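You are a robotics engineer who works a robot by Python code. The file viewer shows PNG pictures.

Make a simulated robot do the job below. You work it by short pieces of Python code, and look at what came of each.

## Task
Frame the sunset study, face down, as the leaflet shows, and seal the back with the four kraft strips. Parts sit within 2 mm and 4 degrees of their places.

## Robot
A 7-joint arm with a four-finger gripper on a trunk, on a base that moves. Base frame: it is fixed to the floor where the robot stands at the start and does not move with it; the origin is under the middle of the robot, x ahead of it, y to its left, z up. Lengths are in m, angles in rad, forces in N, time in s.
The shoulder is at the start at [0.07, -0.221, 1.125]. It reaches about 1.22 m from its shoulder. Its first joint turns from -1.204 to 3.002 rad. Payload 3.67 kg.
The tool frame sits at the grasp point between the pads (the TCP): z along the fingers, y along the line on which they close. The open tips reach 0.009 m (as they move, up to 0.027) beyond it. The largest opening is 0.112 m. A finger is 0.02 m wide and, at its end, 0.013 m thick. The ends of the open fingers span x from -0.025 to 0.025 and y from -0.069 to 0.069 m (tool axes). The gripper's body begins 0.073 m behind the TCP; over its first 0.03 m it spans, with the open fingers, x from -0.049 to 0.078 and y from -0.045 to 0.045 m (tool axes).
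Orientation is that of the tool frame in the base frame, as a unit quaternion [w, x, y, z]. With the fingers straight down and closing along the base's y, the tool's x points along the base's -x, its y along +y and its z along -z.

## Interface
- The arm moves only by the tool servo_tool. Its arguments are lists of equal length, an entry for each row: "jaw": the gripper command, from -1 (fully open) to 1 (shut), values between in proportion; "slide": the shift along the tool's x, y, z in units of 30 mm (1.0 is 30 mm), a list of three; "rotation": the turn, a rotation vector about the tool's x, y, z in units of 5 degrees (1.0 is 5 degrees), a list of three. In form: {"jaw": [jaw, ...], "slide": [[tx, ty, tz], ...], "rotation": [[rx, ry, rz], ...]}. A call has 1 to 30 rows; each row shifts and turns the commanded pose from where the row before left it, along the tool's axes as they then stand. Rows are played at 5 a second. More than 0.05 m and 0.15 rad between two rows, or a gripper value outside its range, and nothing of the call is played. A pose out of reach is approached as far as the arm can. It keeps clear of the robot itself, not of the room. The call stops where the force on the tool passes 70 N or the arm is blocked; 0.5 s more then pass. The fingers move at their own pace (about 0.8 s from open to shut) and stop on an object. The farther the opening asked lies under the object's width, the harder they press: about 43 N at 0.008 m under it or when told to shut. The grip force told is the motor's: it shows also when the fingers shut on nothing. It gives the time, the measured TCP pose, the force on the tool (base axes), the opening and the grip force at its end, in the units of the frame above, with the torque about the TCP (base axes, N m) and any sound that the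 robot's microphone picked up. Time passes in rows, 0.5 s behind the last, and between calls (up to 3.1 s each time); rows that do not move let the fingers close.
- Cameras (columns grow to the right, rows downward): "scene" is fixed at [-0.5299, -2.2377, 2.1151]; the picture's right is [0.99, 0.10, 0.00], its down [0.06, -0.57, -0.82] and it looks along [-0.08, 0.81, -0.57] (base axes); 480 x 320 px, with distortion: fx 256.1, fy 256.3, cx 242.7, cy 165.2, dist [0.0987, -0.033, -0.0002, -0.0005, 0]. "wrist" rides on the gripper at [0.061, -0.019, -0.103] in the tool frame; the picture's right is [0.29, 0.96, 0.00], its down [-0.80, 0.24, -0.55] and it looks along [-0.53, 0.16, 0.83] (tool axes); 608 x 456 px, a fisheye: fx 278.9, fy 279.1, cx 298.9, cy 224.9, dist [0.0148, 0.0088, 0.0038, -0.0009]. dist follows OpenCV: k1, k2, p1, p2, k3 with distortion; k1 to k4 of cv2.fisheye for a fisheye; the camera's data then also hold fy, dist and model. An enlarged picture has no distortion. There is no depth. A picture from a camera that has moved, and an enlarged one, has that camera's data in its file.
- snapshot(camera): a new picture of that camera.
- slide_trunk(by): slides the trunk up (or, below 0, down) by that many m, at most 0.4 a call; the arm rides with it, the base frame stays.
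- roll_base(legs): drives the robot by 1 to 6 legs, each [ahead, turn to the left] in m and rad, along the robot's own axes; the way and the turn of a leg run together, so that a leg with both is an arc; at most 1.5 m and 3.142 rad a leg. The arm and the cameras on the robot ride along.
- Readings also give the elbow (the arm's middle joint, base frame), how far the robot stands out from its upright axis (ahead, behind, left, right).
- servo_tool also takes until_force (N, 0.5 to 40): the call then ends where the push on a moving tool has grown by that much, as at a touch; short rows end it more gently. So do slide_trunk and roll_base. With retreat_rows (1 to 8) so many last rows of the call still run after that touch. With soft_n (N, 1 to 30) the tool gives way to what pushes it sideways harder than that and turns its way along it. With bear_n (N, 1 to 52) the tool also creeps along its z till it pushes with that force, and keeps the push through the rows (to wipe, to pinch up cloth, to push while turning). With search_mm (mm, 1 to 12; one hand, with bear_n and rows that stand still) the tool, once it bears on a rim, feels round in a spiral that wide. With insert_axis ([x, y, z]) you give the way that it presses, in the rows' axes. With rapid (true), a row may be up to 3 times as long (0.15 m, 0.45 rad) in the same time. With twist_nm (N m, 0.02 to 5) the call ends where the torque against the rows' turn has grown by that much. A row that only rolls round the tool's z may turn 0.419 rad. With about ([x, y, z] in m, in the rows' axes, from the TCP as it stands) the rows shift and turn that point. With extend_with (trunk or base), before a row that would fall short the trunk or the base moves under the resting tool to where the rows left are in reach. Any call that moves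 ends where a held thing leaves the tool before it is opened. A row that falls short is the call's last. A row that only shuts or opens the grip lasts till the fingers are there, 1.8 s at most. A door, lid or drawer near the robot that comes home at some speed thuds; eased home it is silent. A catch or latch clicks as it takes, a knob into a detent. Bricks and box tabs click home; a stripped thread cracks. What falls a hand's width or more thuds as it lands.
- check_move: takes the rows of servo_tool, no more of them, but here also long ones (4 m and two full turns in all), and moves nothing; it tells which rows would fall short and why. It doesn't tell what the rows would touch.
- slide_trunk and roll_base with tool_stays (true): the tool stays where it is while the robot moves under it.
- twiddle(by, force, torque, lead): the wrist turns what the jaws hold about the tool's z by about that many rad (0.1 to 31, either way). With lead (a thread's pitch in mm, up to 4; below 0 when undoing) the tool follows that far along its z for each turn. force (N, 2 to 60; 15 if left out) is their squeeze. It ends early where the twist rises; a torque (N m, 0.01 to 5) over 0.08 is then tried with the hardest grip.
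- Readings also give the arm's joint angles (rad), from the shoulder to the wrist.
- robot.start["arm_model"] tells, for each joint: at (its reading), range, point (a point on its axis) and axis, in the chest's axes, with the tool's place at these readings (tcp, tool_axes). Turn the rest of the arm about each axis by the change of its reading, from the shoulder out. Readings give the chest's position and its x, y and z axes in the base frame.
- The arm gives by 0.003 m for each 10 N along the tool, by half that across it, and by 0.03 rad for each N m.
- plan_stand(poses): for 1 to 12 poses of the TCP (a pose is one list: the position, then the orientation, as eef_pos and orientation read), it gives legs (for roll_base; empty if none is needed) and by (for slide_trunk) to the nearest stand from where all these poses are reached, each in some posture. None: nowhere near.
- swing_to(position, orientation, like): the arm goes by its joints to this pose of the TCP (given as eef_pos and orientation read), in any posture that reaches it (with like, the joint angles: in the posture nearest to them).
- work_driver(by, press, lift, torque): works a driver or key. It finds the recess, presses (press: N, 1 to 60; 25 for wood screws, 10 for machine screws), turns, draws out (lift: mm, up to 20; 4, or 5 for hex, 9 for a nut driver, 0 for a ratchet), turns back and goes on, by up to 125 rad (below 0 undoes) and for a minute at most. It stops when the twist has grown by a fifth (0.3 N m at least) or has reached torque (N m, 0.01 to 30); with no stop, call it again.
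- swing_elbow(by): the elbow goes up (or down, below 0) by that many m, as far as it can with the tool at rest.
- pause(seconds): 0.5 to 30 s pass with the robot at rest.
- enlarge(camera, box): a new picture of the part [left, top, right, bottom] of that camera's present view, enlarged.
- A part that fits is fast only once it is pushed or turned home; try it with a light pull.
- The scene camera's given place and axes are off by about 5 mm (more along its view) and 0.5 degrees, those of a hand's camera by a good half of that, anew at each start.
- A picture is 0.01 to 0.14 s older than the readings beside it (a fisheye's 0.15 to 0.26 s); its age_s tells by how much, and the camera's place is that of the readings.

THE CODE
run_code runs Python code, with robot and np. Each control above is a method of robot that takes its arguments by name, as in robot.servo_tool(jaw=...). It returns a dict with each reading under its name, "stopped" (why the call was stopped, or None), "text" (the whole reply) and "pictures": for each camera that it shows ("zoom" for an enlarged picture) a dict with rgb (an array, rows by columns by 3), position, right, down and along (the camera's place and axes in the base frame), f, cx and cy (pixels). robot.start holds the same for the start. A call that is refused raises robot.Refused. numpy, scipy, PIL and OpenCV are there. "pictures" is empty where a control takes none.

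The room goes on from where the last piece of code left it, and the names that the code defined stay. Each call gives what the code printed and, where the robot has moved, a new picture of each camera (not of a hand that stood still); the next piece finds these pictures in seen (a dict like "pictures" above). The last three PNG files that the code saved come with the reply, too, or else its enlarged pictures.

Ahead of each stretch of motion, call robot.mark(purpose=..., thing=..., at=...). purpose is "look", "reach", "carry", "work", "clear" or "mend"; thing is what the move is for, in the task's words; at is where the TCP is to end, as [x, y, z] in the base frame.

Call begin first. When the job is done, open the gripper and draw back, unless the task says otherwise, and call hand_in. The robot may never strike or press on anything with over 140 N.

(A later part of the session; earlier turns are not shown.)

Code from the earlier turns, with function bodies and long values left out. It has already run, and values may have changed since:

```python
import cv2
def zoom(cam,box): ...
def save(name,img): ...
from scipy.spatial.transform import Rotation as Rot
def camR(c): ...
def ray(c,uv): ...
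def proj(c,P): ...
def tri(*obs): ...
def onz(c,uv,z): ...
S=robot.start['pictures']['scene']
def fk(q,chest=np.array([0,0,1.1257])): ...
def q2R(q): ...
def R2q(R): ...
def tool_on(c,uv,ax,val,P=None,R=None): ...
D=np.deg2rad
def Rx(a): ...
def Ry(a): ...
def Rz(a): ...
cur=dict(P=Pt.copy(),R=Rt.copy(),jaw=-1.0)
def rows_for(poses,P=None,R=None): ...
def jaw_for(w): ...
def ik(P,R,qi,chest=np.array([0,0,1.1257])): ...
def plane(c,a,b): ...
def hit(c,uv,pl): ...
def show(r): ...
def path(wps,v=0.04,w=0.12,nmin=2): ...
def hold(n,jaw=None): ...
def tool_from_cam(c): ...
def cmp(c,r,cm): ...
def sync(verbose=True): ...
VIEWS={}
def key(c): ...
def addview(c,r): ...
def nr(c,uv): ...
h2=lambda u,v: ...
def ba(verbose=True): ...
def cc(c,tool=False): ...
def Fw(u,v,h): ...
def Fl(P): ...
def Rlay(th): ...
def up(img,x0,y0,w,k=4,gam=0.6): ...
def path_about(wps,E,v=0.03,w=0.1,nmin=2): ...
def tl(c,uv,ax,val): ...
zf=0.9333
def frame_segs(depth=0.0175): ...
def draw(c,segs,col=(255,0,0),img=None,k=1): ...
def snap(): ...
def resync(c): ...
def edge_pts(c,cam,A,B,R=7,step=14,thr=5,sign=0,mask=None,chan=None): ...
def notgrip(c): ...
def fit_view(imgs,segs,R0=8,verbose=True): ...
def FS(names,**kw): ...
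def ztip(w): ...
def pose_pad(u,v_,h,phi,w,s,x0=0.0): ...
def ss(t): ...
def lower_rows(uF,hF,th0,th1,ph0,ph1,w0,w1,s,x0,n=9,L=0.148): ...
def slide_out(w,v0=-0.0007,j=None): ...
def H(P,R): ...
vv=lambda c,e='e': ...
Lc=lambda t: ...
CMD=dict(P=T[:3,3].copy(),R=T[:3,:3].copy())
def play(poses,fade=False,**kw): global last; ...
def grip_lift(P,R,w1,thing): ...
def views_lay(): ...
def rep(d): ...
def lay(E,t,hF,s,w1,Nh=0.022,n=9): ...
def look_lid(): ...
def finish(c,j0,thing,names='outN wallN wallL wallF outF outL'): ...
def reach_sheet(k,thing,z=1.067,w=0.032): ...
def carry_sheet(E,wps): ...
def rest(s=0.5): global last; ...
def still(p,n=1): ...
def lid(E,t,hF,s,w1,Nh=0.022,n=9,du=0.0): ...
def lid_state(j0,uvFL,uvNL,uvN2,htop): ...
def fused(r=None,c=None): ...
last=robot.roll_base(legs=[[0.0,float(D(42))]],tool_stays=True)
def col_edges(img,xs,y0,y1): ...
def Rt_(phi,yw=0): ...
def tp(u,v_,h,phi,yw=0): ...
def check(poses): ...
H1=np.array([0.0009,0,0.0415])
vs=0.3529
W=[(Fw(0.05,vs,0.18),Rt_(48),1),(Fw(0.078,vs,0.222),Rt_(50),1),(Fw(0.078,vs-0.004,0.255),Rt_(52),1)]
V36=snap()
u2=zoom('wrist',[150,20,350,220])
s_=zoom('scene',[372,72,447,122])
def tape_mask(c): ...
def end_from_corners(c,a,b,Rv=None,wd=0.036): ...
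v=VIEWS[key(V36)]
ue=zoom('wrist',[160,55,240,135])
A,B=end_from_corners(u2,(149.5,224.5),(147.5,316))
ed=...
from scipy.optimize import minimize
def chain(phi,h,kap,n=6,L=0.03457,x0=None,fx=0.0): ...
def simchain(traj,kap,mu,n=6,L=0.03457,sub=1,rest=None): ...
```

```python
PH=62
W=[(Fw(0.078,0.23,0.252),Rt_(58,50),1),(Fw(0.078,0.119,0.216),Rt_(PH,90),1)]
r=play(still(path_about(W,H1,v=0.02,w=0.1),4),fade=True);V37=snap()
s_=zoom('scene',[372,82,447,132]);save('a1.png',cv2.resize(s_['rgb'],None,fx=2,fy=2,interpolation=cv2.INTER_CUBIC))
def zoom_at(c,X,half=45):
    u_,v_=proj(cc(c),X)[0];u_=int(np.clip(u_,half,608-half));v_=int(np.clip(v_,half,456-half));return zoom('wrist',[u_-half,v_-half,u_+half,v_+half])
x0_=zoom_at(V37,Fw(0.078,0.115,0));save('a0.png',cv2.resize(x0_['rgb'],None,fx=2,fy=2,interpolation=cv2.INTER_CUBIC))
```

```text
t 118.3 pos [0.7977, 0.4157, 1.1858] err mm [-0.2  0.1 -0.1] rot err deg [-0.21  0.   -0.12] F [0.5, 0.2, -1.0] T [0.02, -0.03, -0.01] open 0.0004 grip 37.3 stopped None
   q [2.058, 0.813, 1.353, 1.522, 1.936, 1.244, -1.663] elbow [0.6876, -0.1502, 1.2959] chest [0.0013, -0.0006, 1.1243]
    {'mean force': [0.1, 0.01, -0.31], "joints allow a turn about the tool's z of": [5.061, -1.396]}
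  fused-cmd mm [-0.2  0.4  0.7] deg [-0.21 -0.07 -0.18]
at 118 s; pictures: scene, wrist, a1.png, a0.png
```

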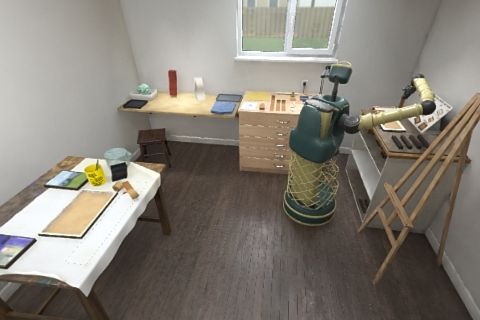

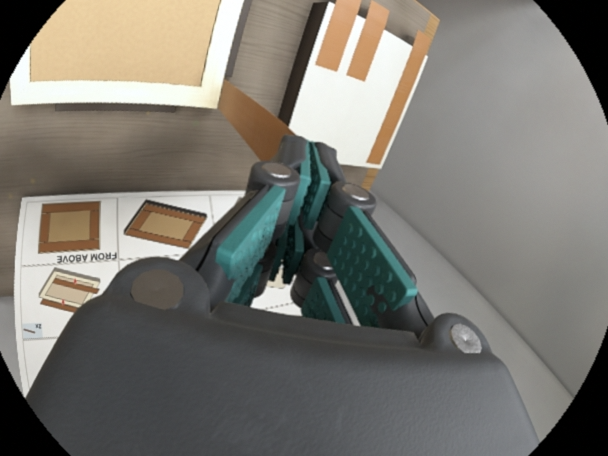

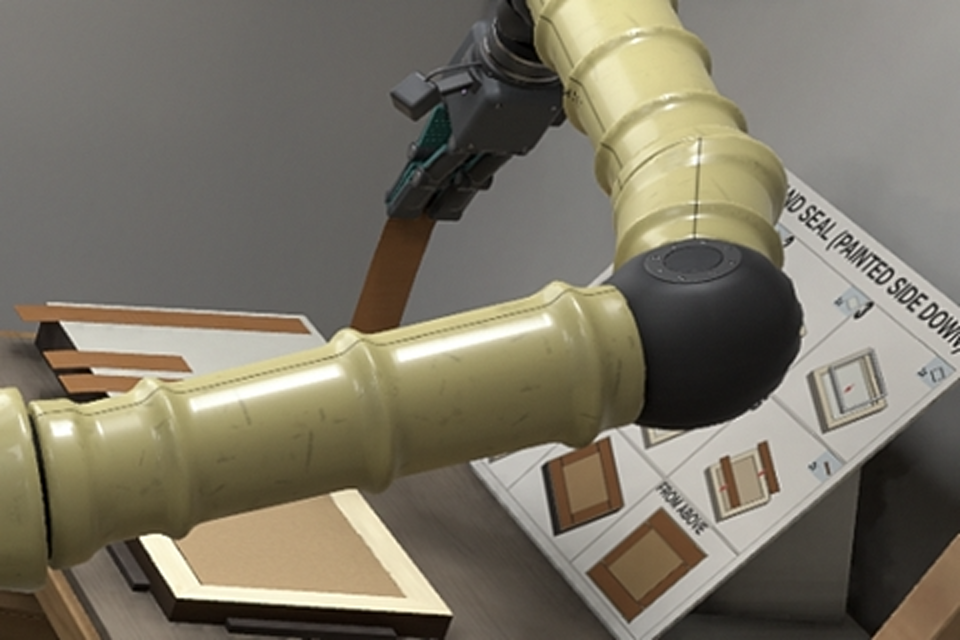

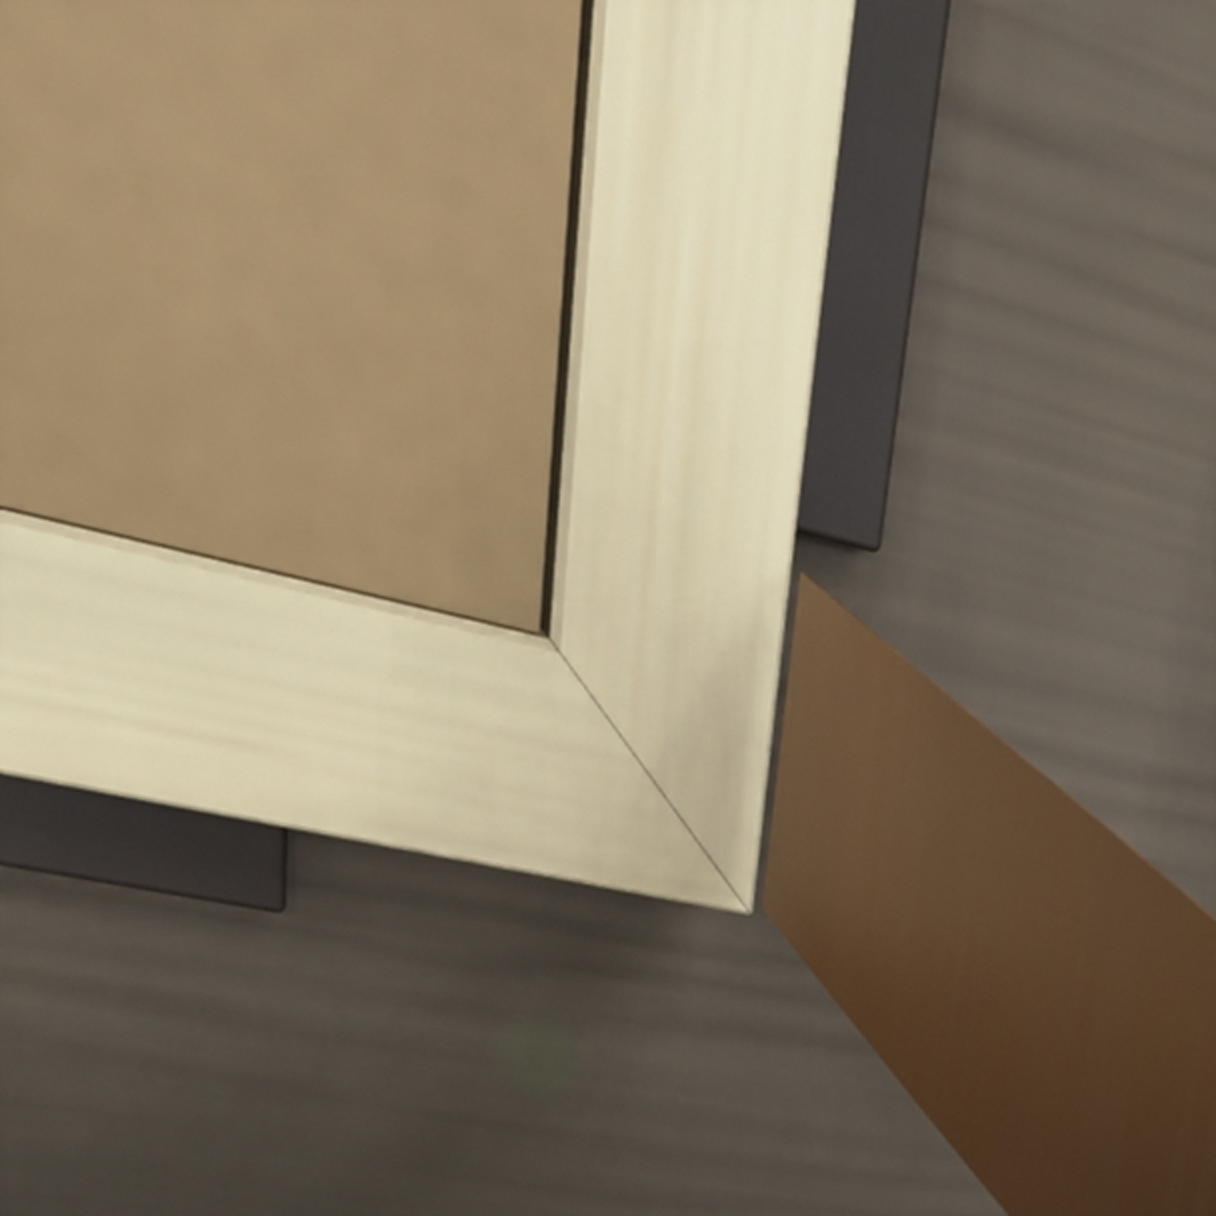

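```python
OUT=FS('outN outL outF outR')
x1_=zoom('wrist',[0,20,130,130]);x2_=zoom('wrist',[130,0,300,60])
v=fit_view([x0_,x1_,x2_],OUT,R0=10)
def Tl(X): return Fl(v['Pe']+v['Re']@X)
print('hinge',Tl(H1));A,B=end_from_corners(x0_,h2(801,571),h2(764,911));print(A,B,Tl(A),Tl(B))
he=Tl(H1)[2]-0.2073
print([Fl(onz(cc(x0_),h2(*p),zf+he)) for p in [(801,571),(764,911)]])
def easel_dist(X):
    A,B=np.array([0.4892,-0.2944,0.0189]),np.array([0.7096,-0.5467,1.5185]);t=np.clip((X-A)@(B-A)/((B-A)@(B-A)),0,1.03);return np.linalg.norm(A+t*(B-A)-X)
def predict(seq):
    q=np.array(last['joint angles'])
    for p,R,_ in seq:
        q,e=ik(Rz(-42.1)@p,Rz(-42.1)@R,q)
    el=Rz(42.1)@fk(q)[2][3];print('  ',q.round(2),round(e,3),el.round(3),'easel',easel_dist(el).round(3))
for u_,ph in [(0.078,55),(0.078,62),(-0.078,55),(-0.078,62)]:
    predict(path_about([(Fw(u_,0.119,0.216),Rt_(ph,90),1),(Fw(u_,0.0,0.12),Rt_(ph,90),1),(Fw(u_,-0.0864,0.0),Rt_(ph,90),1),(Fw(u_,-0.1,0.015),Rt_(ph,90),1)],H1))
save('a0.png',np.hstack([draw(x0_,OUT.values()),draw(x1_,OUT.values()),draw(x2_,OUT.values())]))
```

```text
view fit d mm [-0.26 -0.24 -0.82] deg [-0.02 -0.01  0.03]
   {'outN': (21, -0.06), 'outL': (27, -0.05), 'outF': (67, 0.01), 'outR': (20, 0.03)}
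hinge [0.0776 0.119  0.2158]
[ 0.0186 -0.0913  0.2226] [-0.0174 -0.091   0.2227] [0.0602 0.1227 0.013 ] [0.0962 0.1229 0.0131]
[array([0.0607, 0.1239, 0.0085]), array([0.0973, 0.1242, 0.0085])]
   [ 1.91  1.36  1.26  1.98  1.77  0.96 -1.78] 0.0 [ 0.64  -0.395  1.164] easel 0.092
   [ 1.95  1.3   1.23  1.95  1.76  1.08 -1.74] 0.0 [ 0.653 -0.371  1.18 ] easel 0.117
   [ 1.99  1.38  1.2   2.32  1.57  0.95 -1.41] 0.0 [ 0.631 -0.408  1.168] easel 0.082
   [ 2.03  1.31  1.19  2.29  1.61  1.07 -1.38] 0.0 [ 0.646 -0.381  1.187] easel 0.11
at 118 s; pictures: a0.png
```

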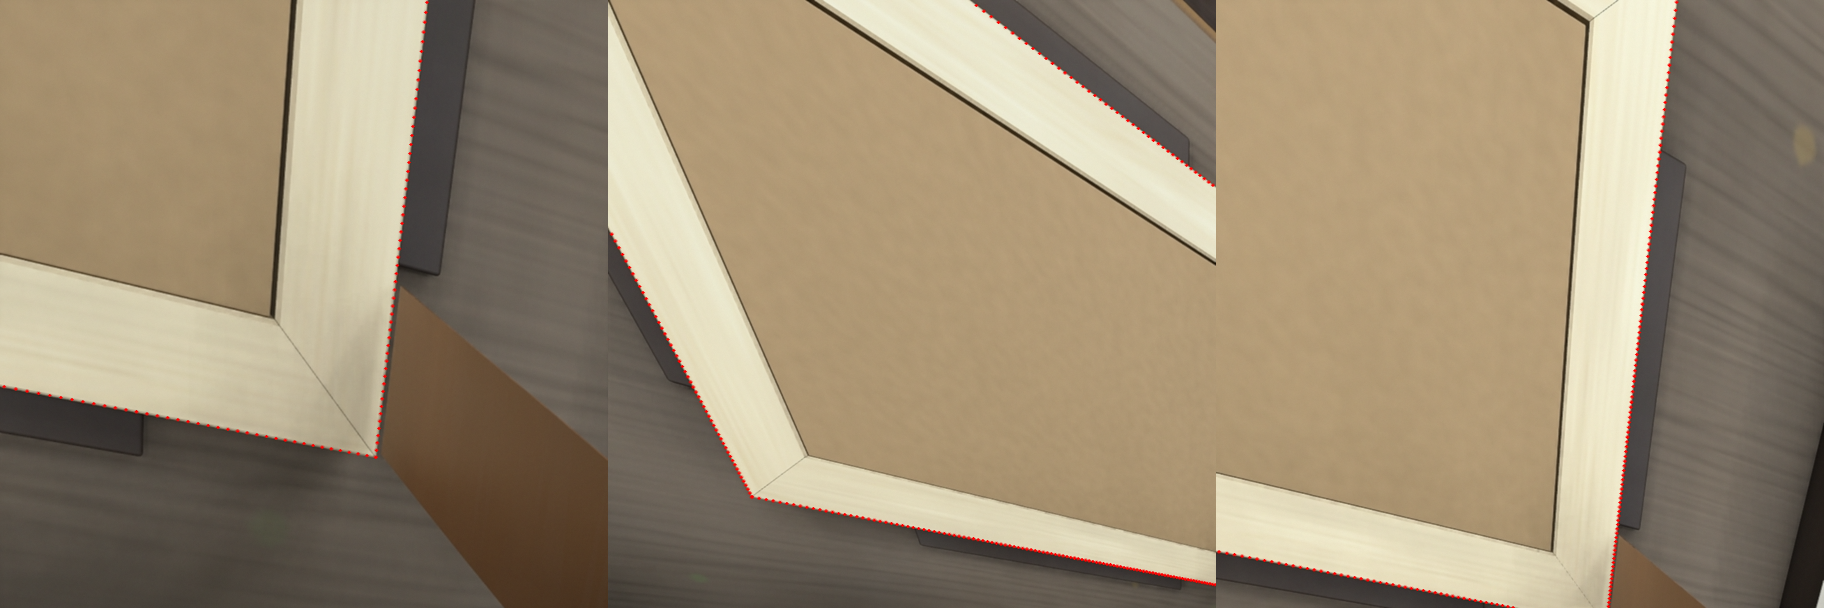

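```python
last=robot.swing_elbow(by=0.13);show(last);print(last['text'].split('\n')[-1])
V38=snap();resync(V38);CMD.update(P=cur['P'].copy(),R=cur['R'].copy())
for u_,ph in [(0.078,55),(0.078,62),(-0.078,55),(-0.078,62)]:
    predict(path_about([(Fw(u_,0.119,0.216),Rt_(ph,90),1),(Fw(u_,0.0,0.12),Rt_(ph,90),1),(Fw(u_,-0.0864,0.0),Rt_(ph,90),1),(Fw(u_,-0.1,0.015),Rt_(ph,90),1)],H1))
x0_=zoom_at(V38,Fw(0.078,0.115,0));x1_=zoom('wrist',[0,20,130,130]);x2_=zoom('wrist',[130,0,300,60])
v=fit_view([x0_,x1_,x2_],OUT,R0=10);print('hinge',Tl(H1))
save('a0.png',cv2.resize(x0_['rgb'],None,fx=2,fy=2,interpolation=cv2.INTER_CUBIC))
```

```text
t 119.9 pos [0.7951, 0.4162, 1.188] err mm [-2.8  0.6  2.1] rot err deg [-0.1  -0.19 -0.28] F [-0.4, 0.8, -0.2] T [-0.01, -0.02, 0.0] open 0.0004 grip 37.0 stopped None
   q [2.416, 0.665, 0.766, 1.524, 2.347, 0.969, -1.859] elbow [0.6217, -0.1396, 1.4245] chest [-0.0001, 0.0, 1.124]
chest axes: [[0.7417, 0.6708, 0.0001], [-0.6708, 0.7417, -0.0001], [-0.0001, 0.0, 1.0]]
  fused-cmd mm [-2.3  0.8  1.7] deg [-0.18 -0.09 -0.19]
   [ 2.55  1.19  0.46  1.98  2.    0.71 -1.89] 0.0 [ 0.626 -0.374  1.283] easel 0.139
   [ 2.55  1.09  0.45  1.95  2.02  0.78 -1.86] 0.0 [ 0.63  -0.342  1.318] easel 0.174
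   [ 2.8   1.    0.19  2.32  1.81  0.46 -1.49] 0.0 [ 0.587 -0.354  1.383] easel 0.194
   [ 2.75  0.95  0.27  2.29  1.88  0.58 -1.5 ] 0.0 [ 0.591 -0.327  1.4  ] easel 0.219
  view fit d mm [ 0.69  0.11 -1.26] deg [ 0.03 -0.06  0.05]
   {'outN': (21, -0.04), 'outL': (16, -0.03), 'outF': (56, -0.01), 'outR': (20, 0.04)}
hinge [0.0765 0.1197 0.2164]
at 120 s; pictures: scene, wrist, a0.png
```

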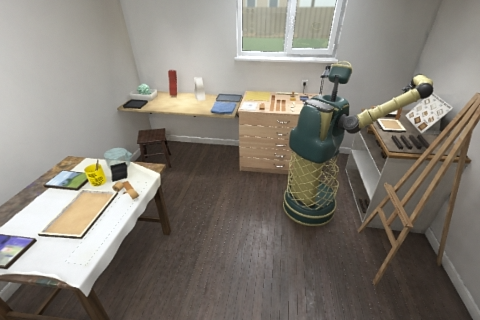

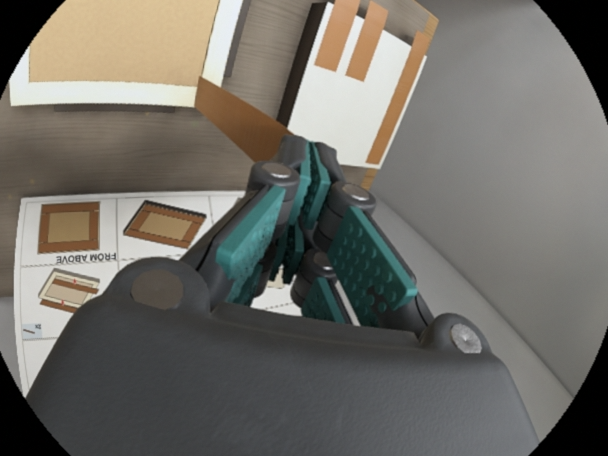

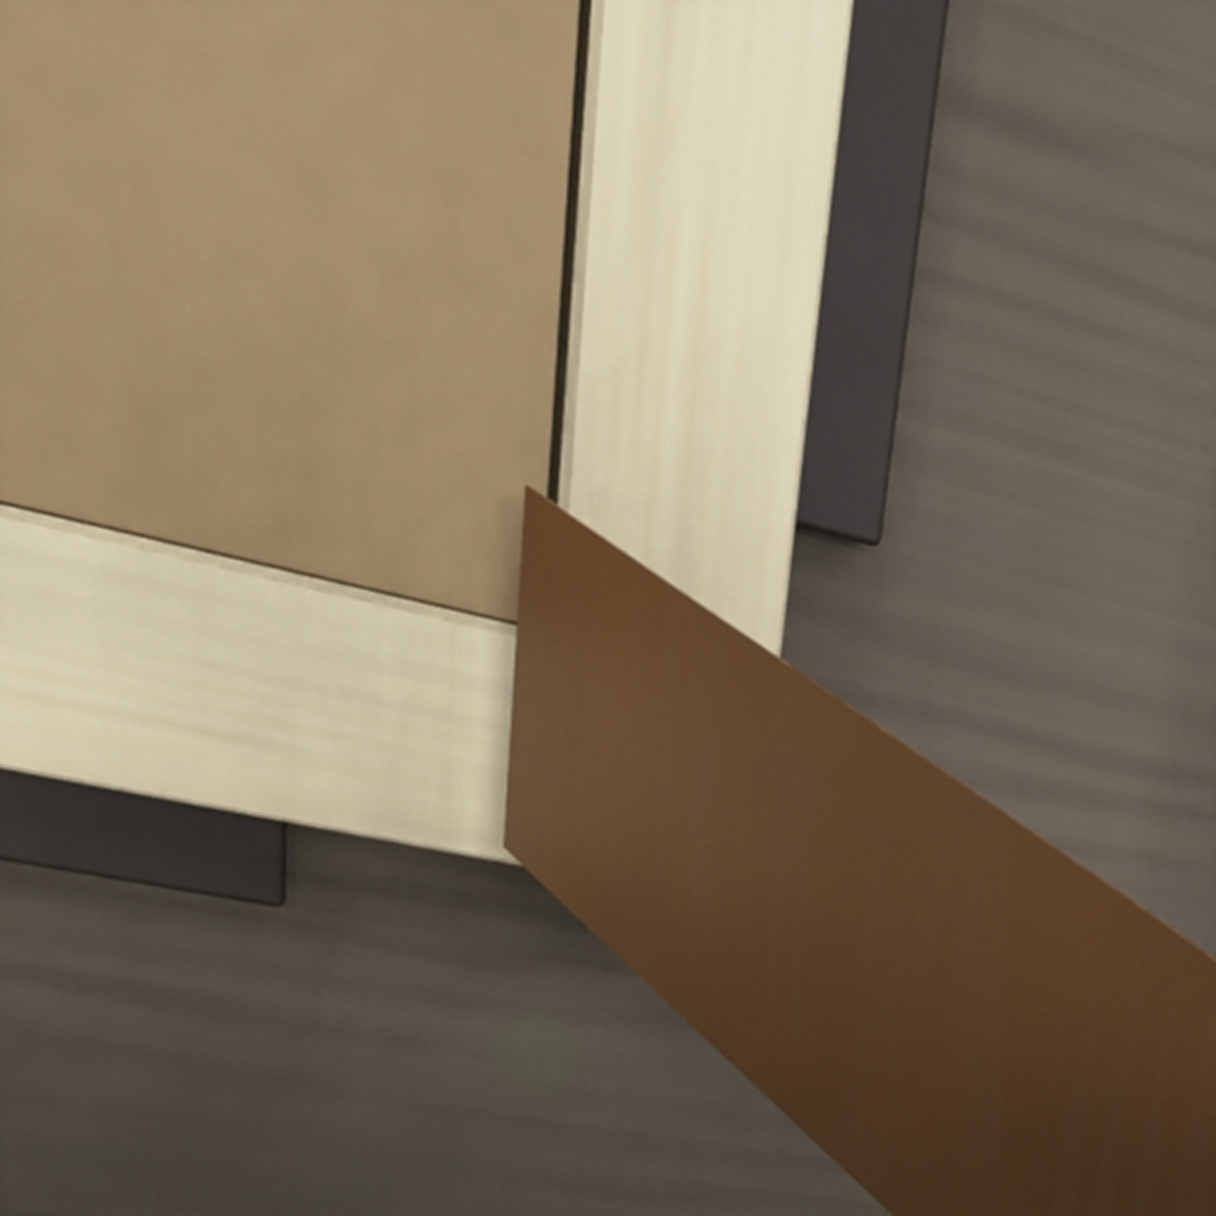

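```python
ims=[]
for s in (3,0.5,0.5,0.5):
    last=robot.pause(seconds=s);ims.append(zoom_at(V38,Fw(0.078,0.115,0))['rgb'])
save('a0.png',np.vstack([np.hstack(ims[:2]),np.hstack(ims[2:])]));print(last['t'])
```

```text
124.4
at 124 s; pictures: scene, wrist, a0.png
```

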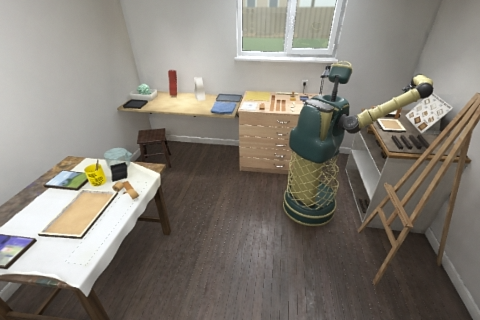

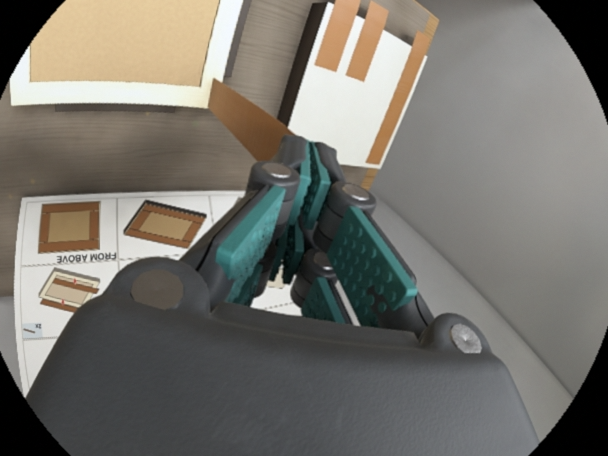

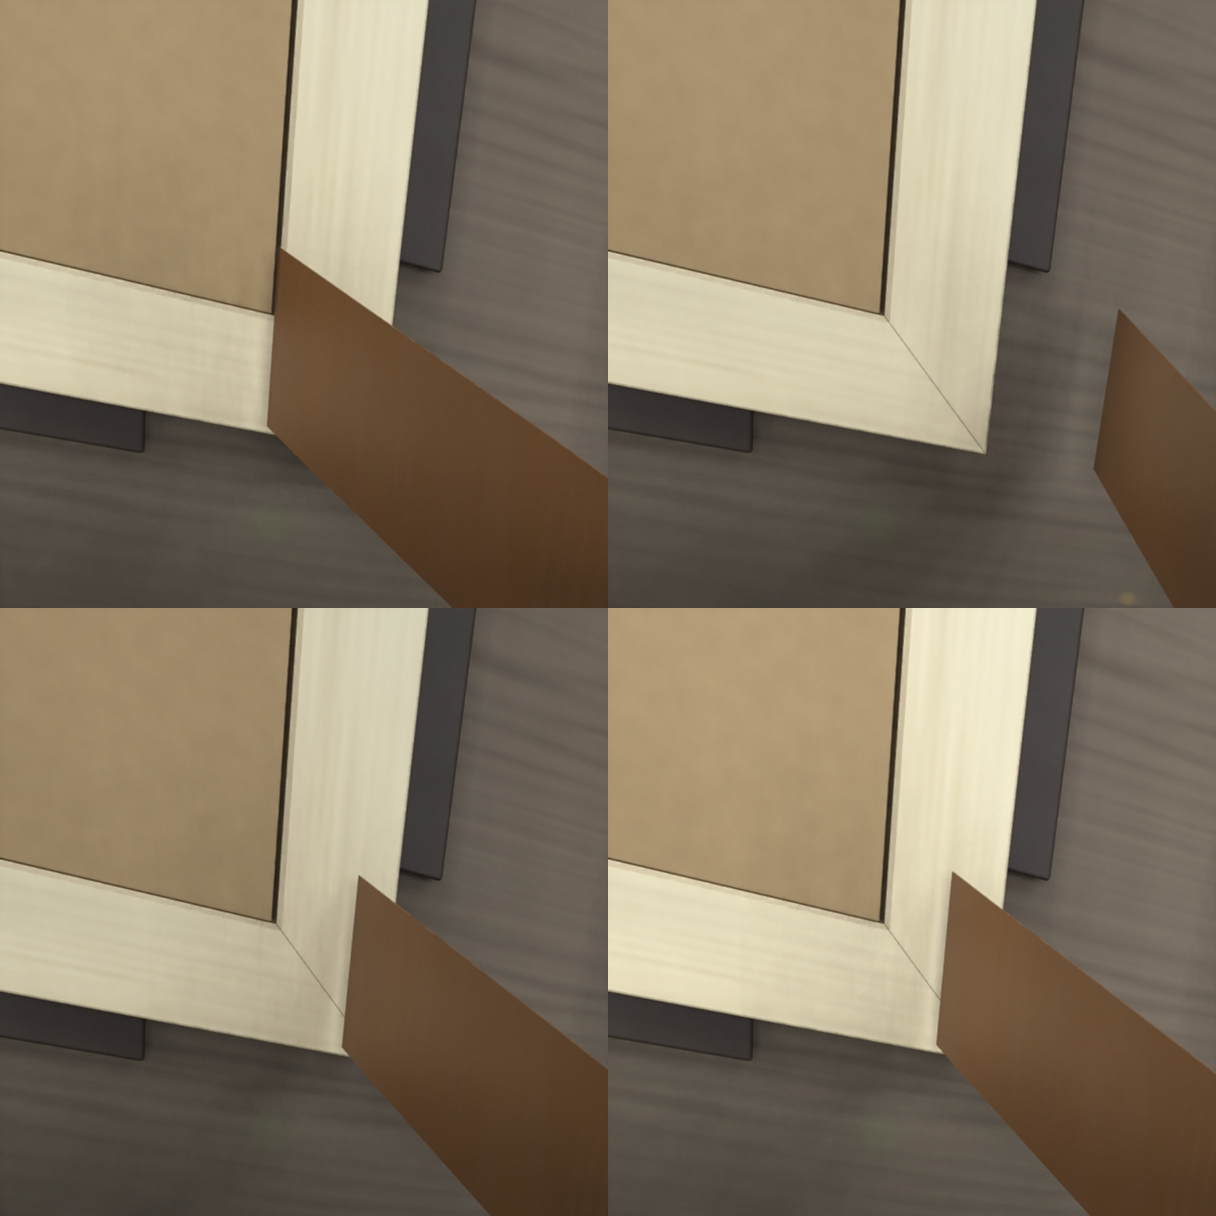

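```python
def tape_corners(c,guess=None,thr=1.27):
    im=cv2.GaussianBlur(c['rgb'],(0,0),1.0).astype(float)+1
    m=((im[...,0]/im[...,1]>thr)&(im[...,0]/im[...,2]>1.65)&(im[...,0]>45)).astype(np.uint8)
    m=cv2.morphologyEx(m,cv2.MORPH_OPEN,np.ones((3,3)))
    cs,_=cv2.findContours(m,cv2.RETR_EXTERNAL,cv2.CHAIN_APPROX_NONE)
    ct=max(cs,key=cv2.contourArea);ap=cv2.approxPolyDP(ct,6,True)[:,0]
    return [tuple(p) for p in ap if 3<p[0]<604 and 3<p[1]<604]
def track(im,he=0.009):
    c=dict(x0_);c['rgb']=im;cs=sorted(tape_corners(c),key=lambda p:p[1])
    return np.array([Fl(onz(cc(c),p,zf+he))[:2]*1e3 for p in cs]).round(1).tolist()
for im in ims: print(track(im))
ims=[]
for s in (15,0.55,0.55,0.55):
    last=robot.pause(seconds=s);z_=zoom_at(V38,Fw(0.078,0.115,0));ims.append(z_['rgb']);print(last['t'],z_['age_s'],track(ims[-1]))
save('a0.png',np.vstack([np.hstack(ims[:2]),np.hstack(ims[2:])]))
```

```text
[[60.6, 98.1], [93.7, 98.5], [97.9, 100.5]]
[[60.8, 149.6], [96.4, 149.7]]
[[61.0, 115.6], [96.0, 115.4]]
[[60.8, 112.1], [97.0, 113.5]]
139.4 0.175 [[61.3, 119.9], [76.7, 121.0], [93.4, 119.5], [98.2, 121.9]]
140.0 0.175 [[61.8, 129.8], [95.9, 128.0]]
140.6 0.175 [[61.4, 121.9], [65.8, 123.3], [78.2, 121.9], [80.5, 123.5], [81.7, 121.8], [94.1, 121.9], [98.2, 124.2]]
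141.2 0.174 [[61.9, 126.2], [63.6, 128.2], [67.6, 125.1], [70.0, 127.7], [73.1, 124.9], [75.9, 125.0], [75.4, 127.0], [80.8, 127.0], [82.0, 127.6], [83.0, 124.7], [83.9, 124.8], [97.1, 126.2]]
at 141 s; pictures: scene, wrist, a0.png
```

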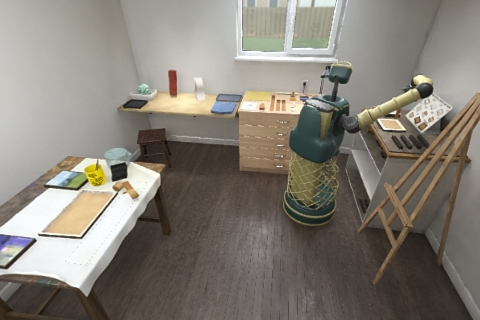

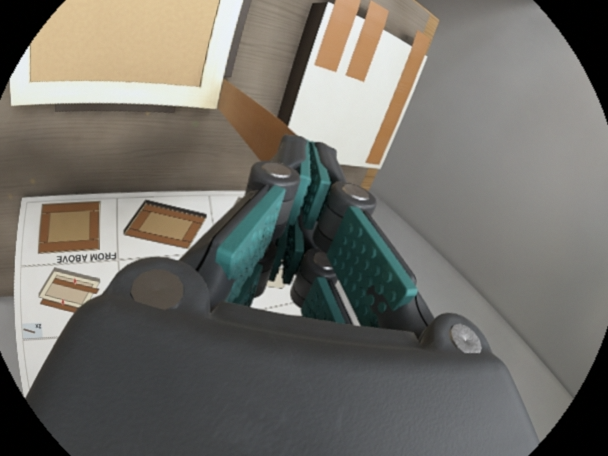

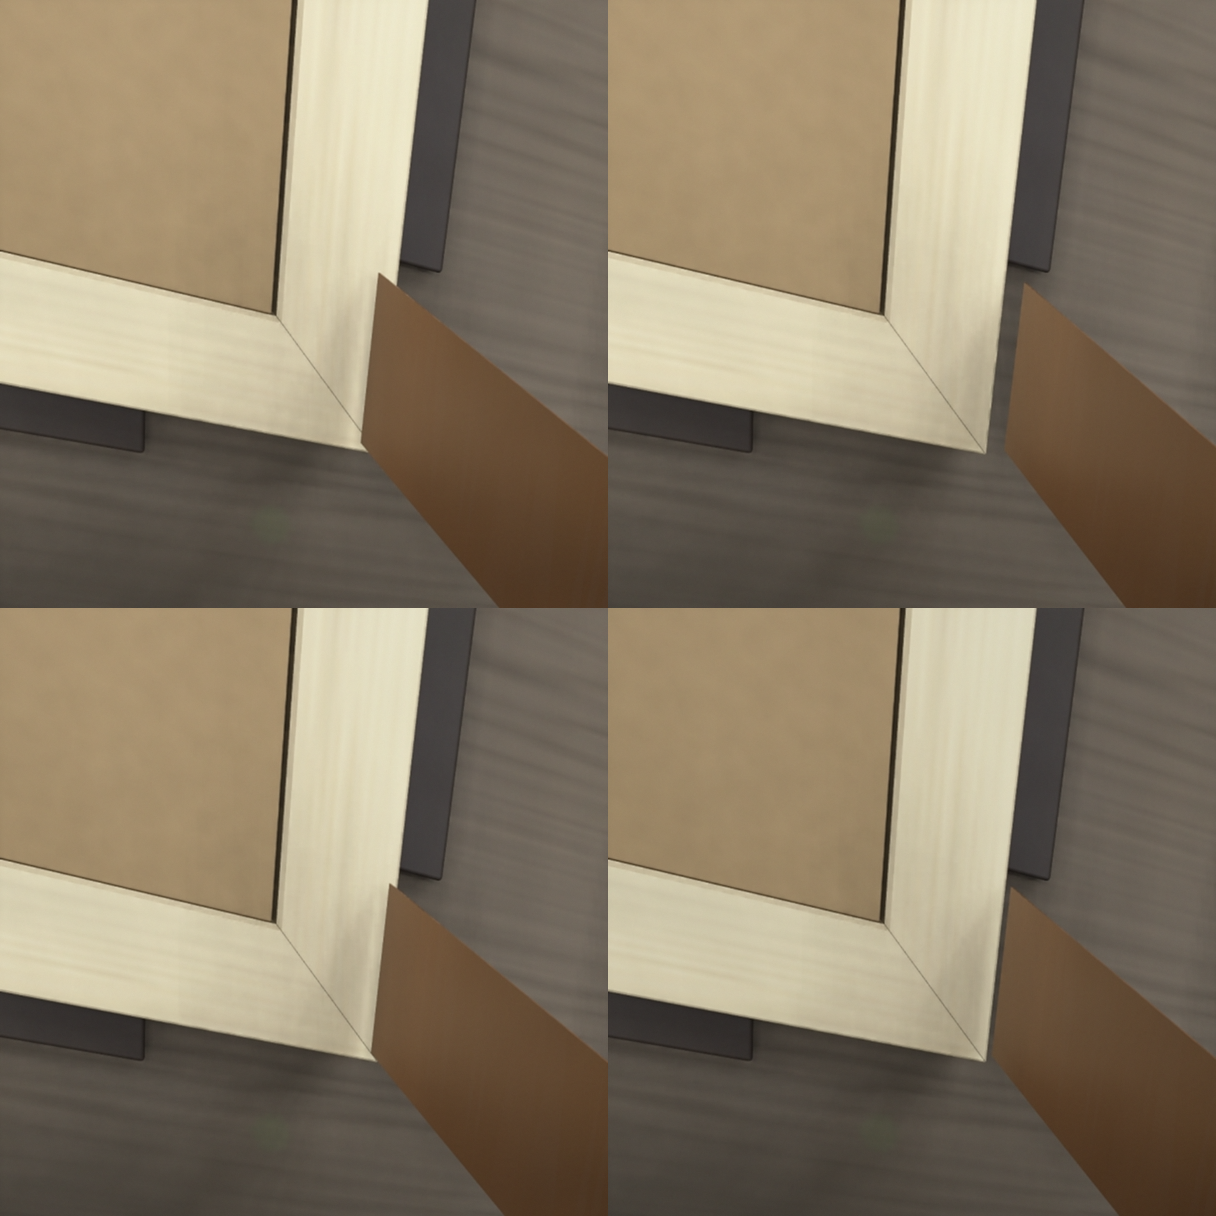

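```python
def glide(P1,R1,E,n,jaw=1):
    E0=cur['P']+cur['R']@E;R0_=cur['R'];w=Rot.from_matrix(R1@R0_.T).as_rotvec();out=[]
    for i in range(1,n+1):
        t=i/n;s=t-np.sin(2*np.pi*t)/(2*np.pi);R=Rot.from_rotvec(w*s).as_matrix()@R0_;out.append((E0+(P1-E0)*s-R@E,R,jaw))
    return out
resync(V38)
r=play(glide(Fw(0.0775,0.1172,0.2115),Rt_(PH,90),H1,8))
last=robot.pause(seconds=14);V39=snap()
x0_=zoom_at(V39,Fw(0.078,0.12,0),40);x1_=zoom('wrist',[0,20,130,130]);x2_=zoom('wrist',[130,0,300,60])
v=fit_view([x0_,x1_,x2_],OUT,R0=10);print('hinge',Tl(H1),np.rad2deg(Rot.from_matrix(v['Re']@Rt_(PH,90).T).as_rotvec()))
def szoom(X,half=12):
    u_,v_=proj(S,X)[0];return zoom('scene',[int(u_-half*1.5),int(v_-half),int(u_+half*1.5),int(v_+half)])
s0=szoom(Fw(0.078,0.12,0));print(s0['f'])
save('a0.png',cv2.resize(x0_['rgb'],None,fx=2,fy=2,interpolation=cv2.INTER_CUBIC));save('a1.png',cv2.resize(s0['rgb'],None,fx=3,fy=3,interpolation=cv2.INTER_CUBIC))
```

```text
t 143.2 pos [0.7982, 0.414, 1.1814] err mm [ 0.9  0.2 -0. ] rot err deg [ 0.13 -0.09  0.22] F [-0.2, 0.3, -0.2] T [0.03, 0.04, 0.0] open 0.0004 grip 37.3 stopped None
   q [2.407, 0.674, 0.77, 1.529, 2.34, 0.963, -1.864] elbow [0.6293, -0.138, 1.4179] chest [0.0009, 0.0, 1.1241]
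    {"joints allow a turn about the tool's z of": [5.061, -1.222]}
  fused-cmd mm [0.8 0.2 0.1] deg [ 0.04 -0.05  0.18]
  view fit d mm [-0.05  0.5  -0.67] deg [ 0.03 -0.01  0.02]
   {'outN': (19, -0.0), 'outL': (11, 0.06), 'outF': (65, 0.01), 'outR': (18, 0.06)}
hinge [0.0781 0.1179 0.2109] [ 0.0724 -0.0655  0.2075]
3466.9
at 157 s; pictures: scene, wrist, a0.png, a1.png
```

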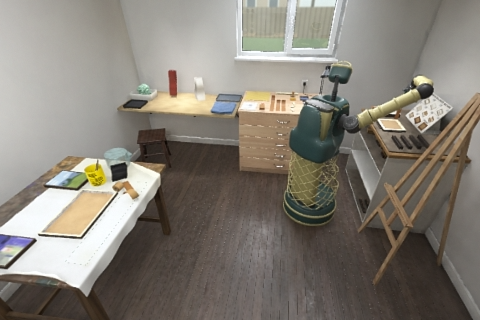

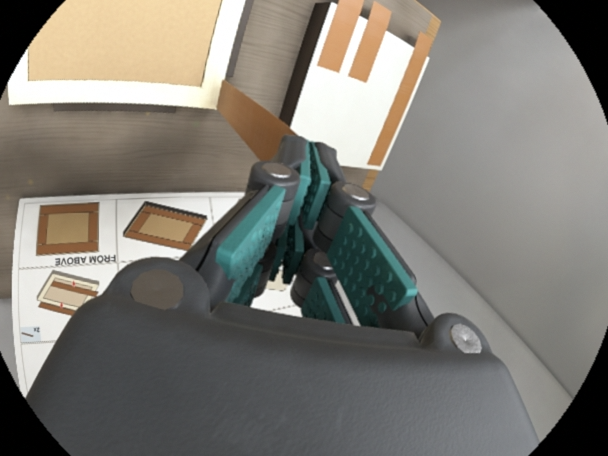

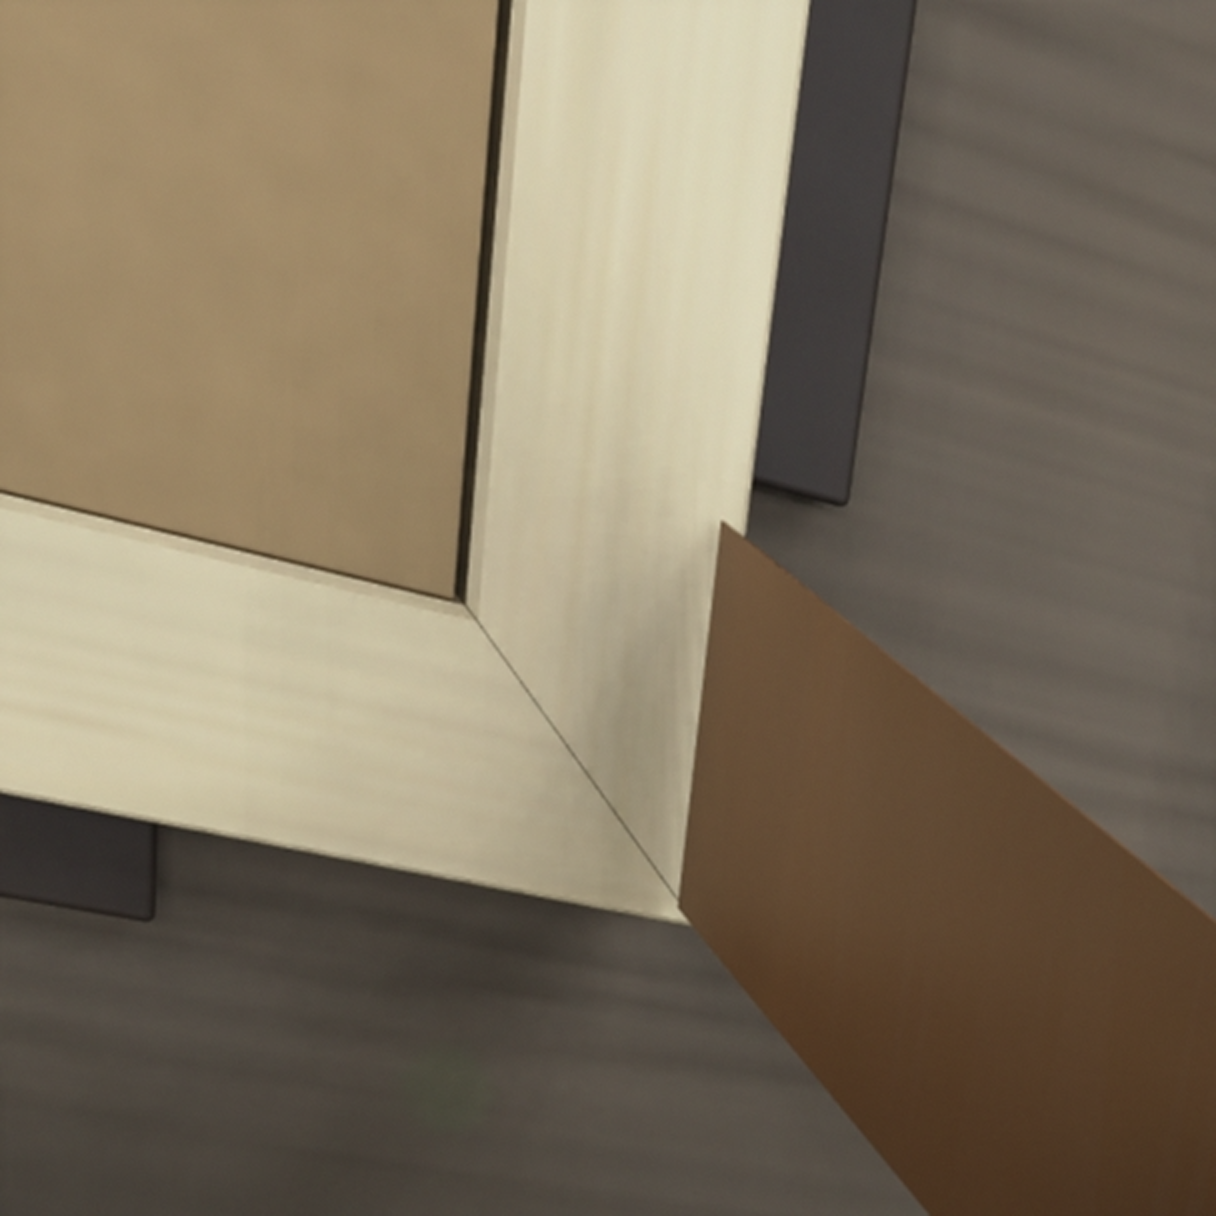

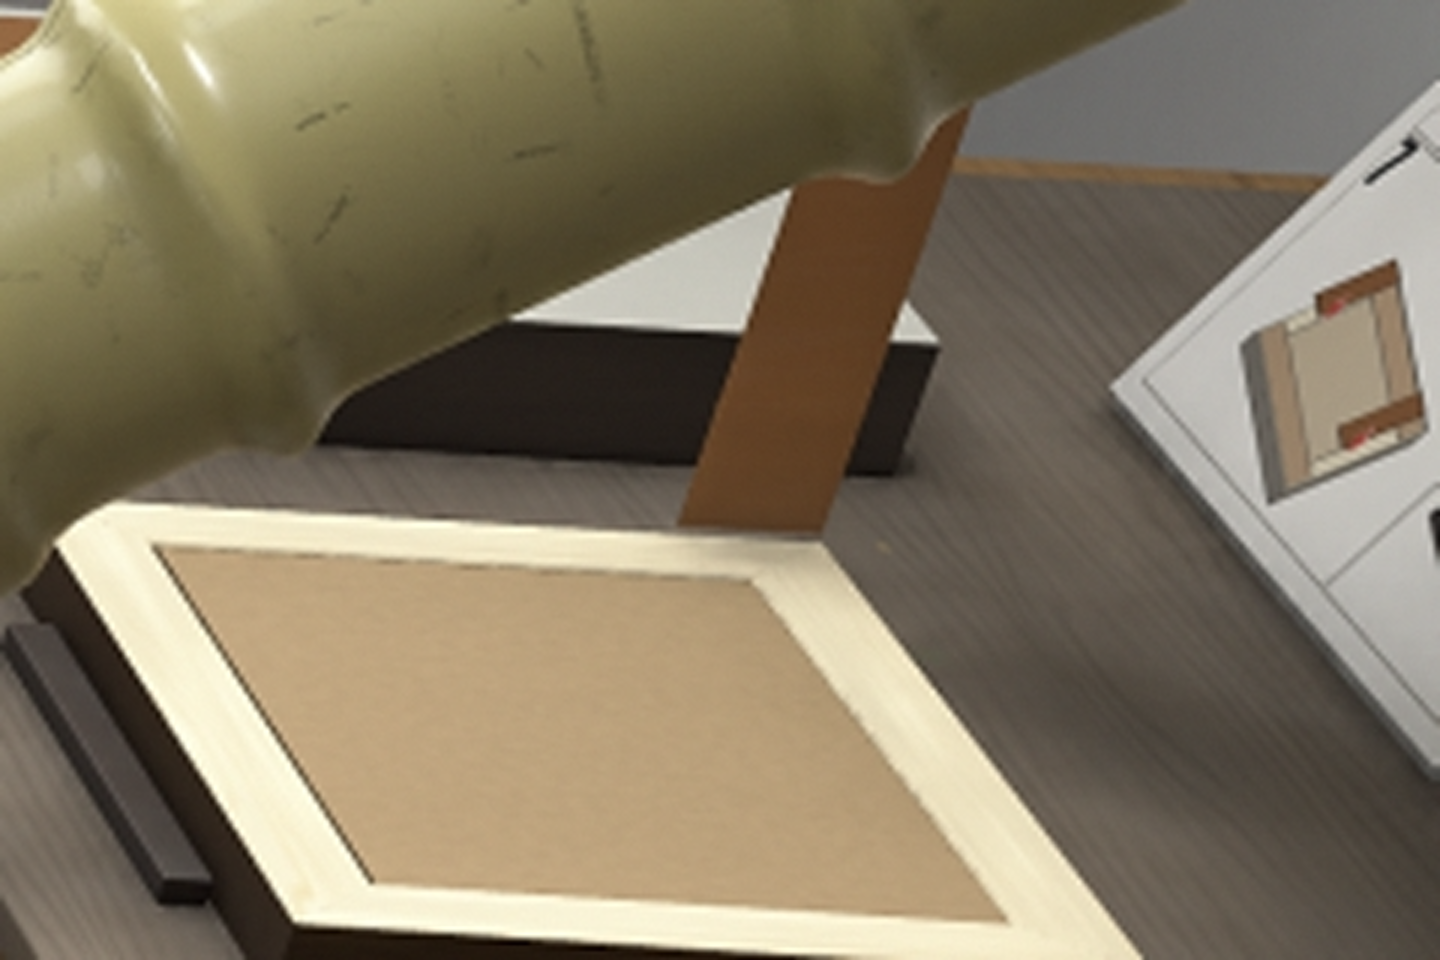

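```python
h3_=lambda u,v:((u-1)/3,(v-1)/3)
def reg_scene(s,uv,X):
    d=dict(s);e=np.array(uv)-proj(s,X)[0];d['cx']+=e[0];d['cy']+=e[1];return d
sr=reg_scene(s0,h3_(823,541),Fw(0.1,0.125,0))
print('check',Fl(onz(sr,h3_(296,922),zf)),Fl(onz(sr,h3_(1008,922),zf)),Fl(onz(sr,h3_(120,503),zf)))
for a,b in [((722,520),(676,525)),((678,906),(822,531))]:
    X,e=tri((cc(x0_),h2(*a)),(sr,h3_(*b)));print(Fl(X),e,Fl(onz(cc(x0_),h2(*a),zf+0.0038)))
```

```text
check [-0.1003 -0.1262  0.    ] [ 0.0736 -0.1002  0.    ] [-0.0773  0.1223  0.    ]
[0.0614 0.1218 0.0034] [0.0001, 0.0001] [0.0615 0.1216 0.0038]
[0.0973 0.1216 0.0043] [0.0, 0.0] [0.0974 0.1217 0.0038]
at 157 s; pictures: none, as the robot has not moved
```

```python
resync(V39)
Rc=Rot.from_rotvec(D(np.array([0,0.27,0.17]))).as_matrix();RL_=Rc@Rt_(PH,90)
hv=0.1173;L0=0.2071;uu=0.078
p=glide(Fw(uu,hv,L0-0.003),RL_,H1,7)
for X in [0.002,0.006,0.012,0.019,0.026,0.033,0.039,0.043,0.045]:
    p.append((Fw(uu,hv-X,L0-max(0.003+X*0.03,(X/0.39)**2))-RL_@H1,RL_,1))
r=play(still(p));V40=snap()
def look_tape(c,X,half=40,extra=([0,20,130,130],[130,0,300,60])):
    global v
    a=zoom_at(c,X,half);ex_=[zoom('wrist',list(b)) for b in extra]
    v=fit_view([a]+ex_,OUT,R0=10)
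    s0=szoom(X,14)
    save('a0.png',draw(a,OUT.values(),k=2));save('a1.png',cv2.resize(s0['rgb'],None,fx=2,fy=2,interpolation=cv2.INTER_CUBIC));return a,ex_,s0
x0_,ex_,s0=look_tape(V40,Fw(0.078,0.12,0));print('hinge',Tl(H1),np.rad2deg(Rot.from_matrix(v['Re']@Rt_(PH,90).T).as_rotvec()))
```

```text
t 161.0 pos [0.7966, 0.3679, 1.1634] err mm [ 0.7 -1.  -0.3] rot err deg [0.03 0.12 0.05] F [-0.2, 0.1, 0.8] T [-0.04, 0.01, -0.02] open 0.0004 grip 37.4 stopped None
   q [2.45, 0.754, 0.728, 1.618, 2.316, 0.949, -1.869] elbow [0.6293, -0.1876, 1.4131] chest [0.0008, 0.0002, 1.1239]
    {"joints allow a turn about the tool's z of": [5.236, -1.222]}
  fused-cmd mm [ 1.2 -0.6 -0.2] deg [-0.05  0.22  0.02]
  view fit d mm [0.14 1.02 0.28] deg [ 0.05 -0.03  0.02]
   {'outN': (18, -0.05), 'outL': (29, -0.02), 'outF': (54, 0.0), 'outR': (39, 0.01)}
hinge [0.0792 0.0728 0.1939] [0.0037 0.4622 0.2089]
at 161 s; pictures: scene, wrist, a0.png, a1.png
```

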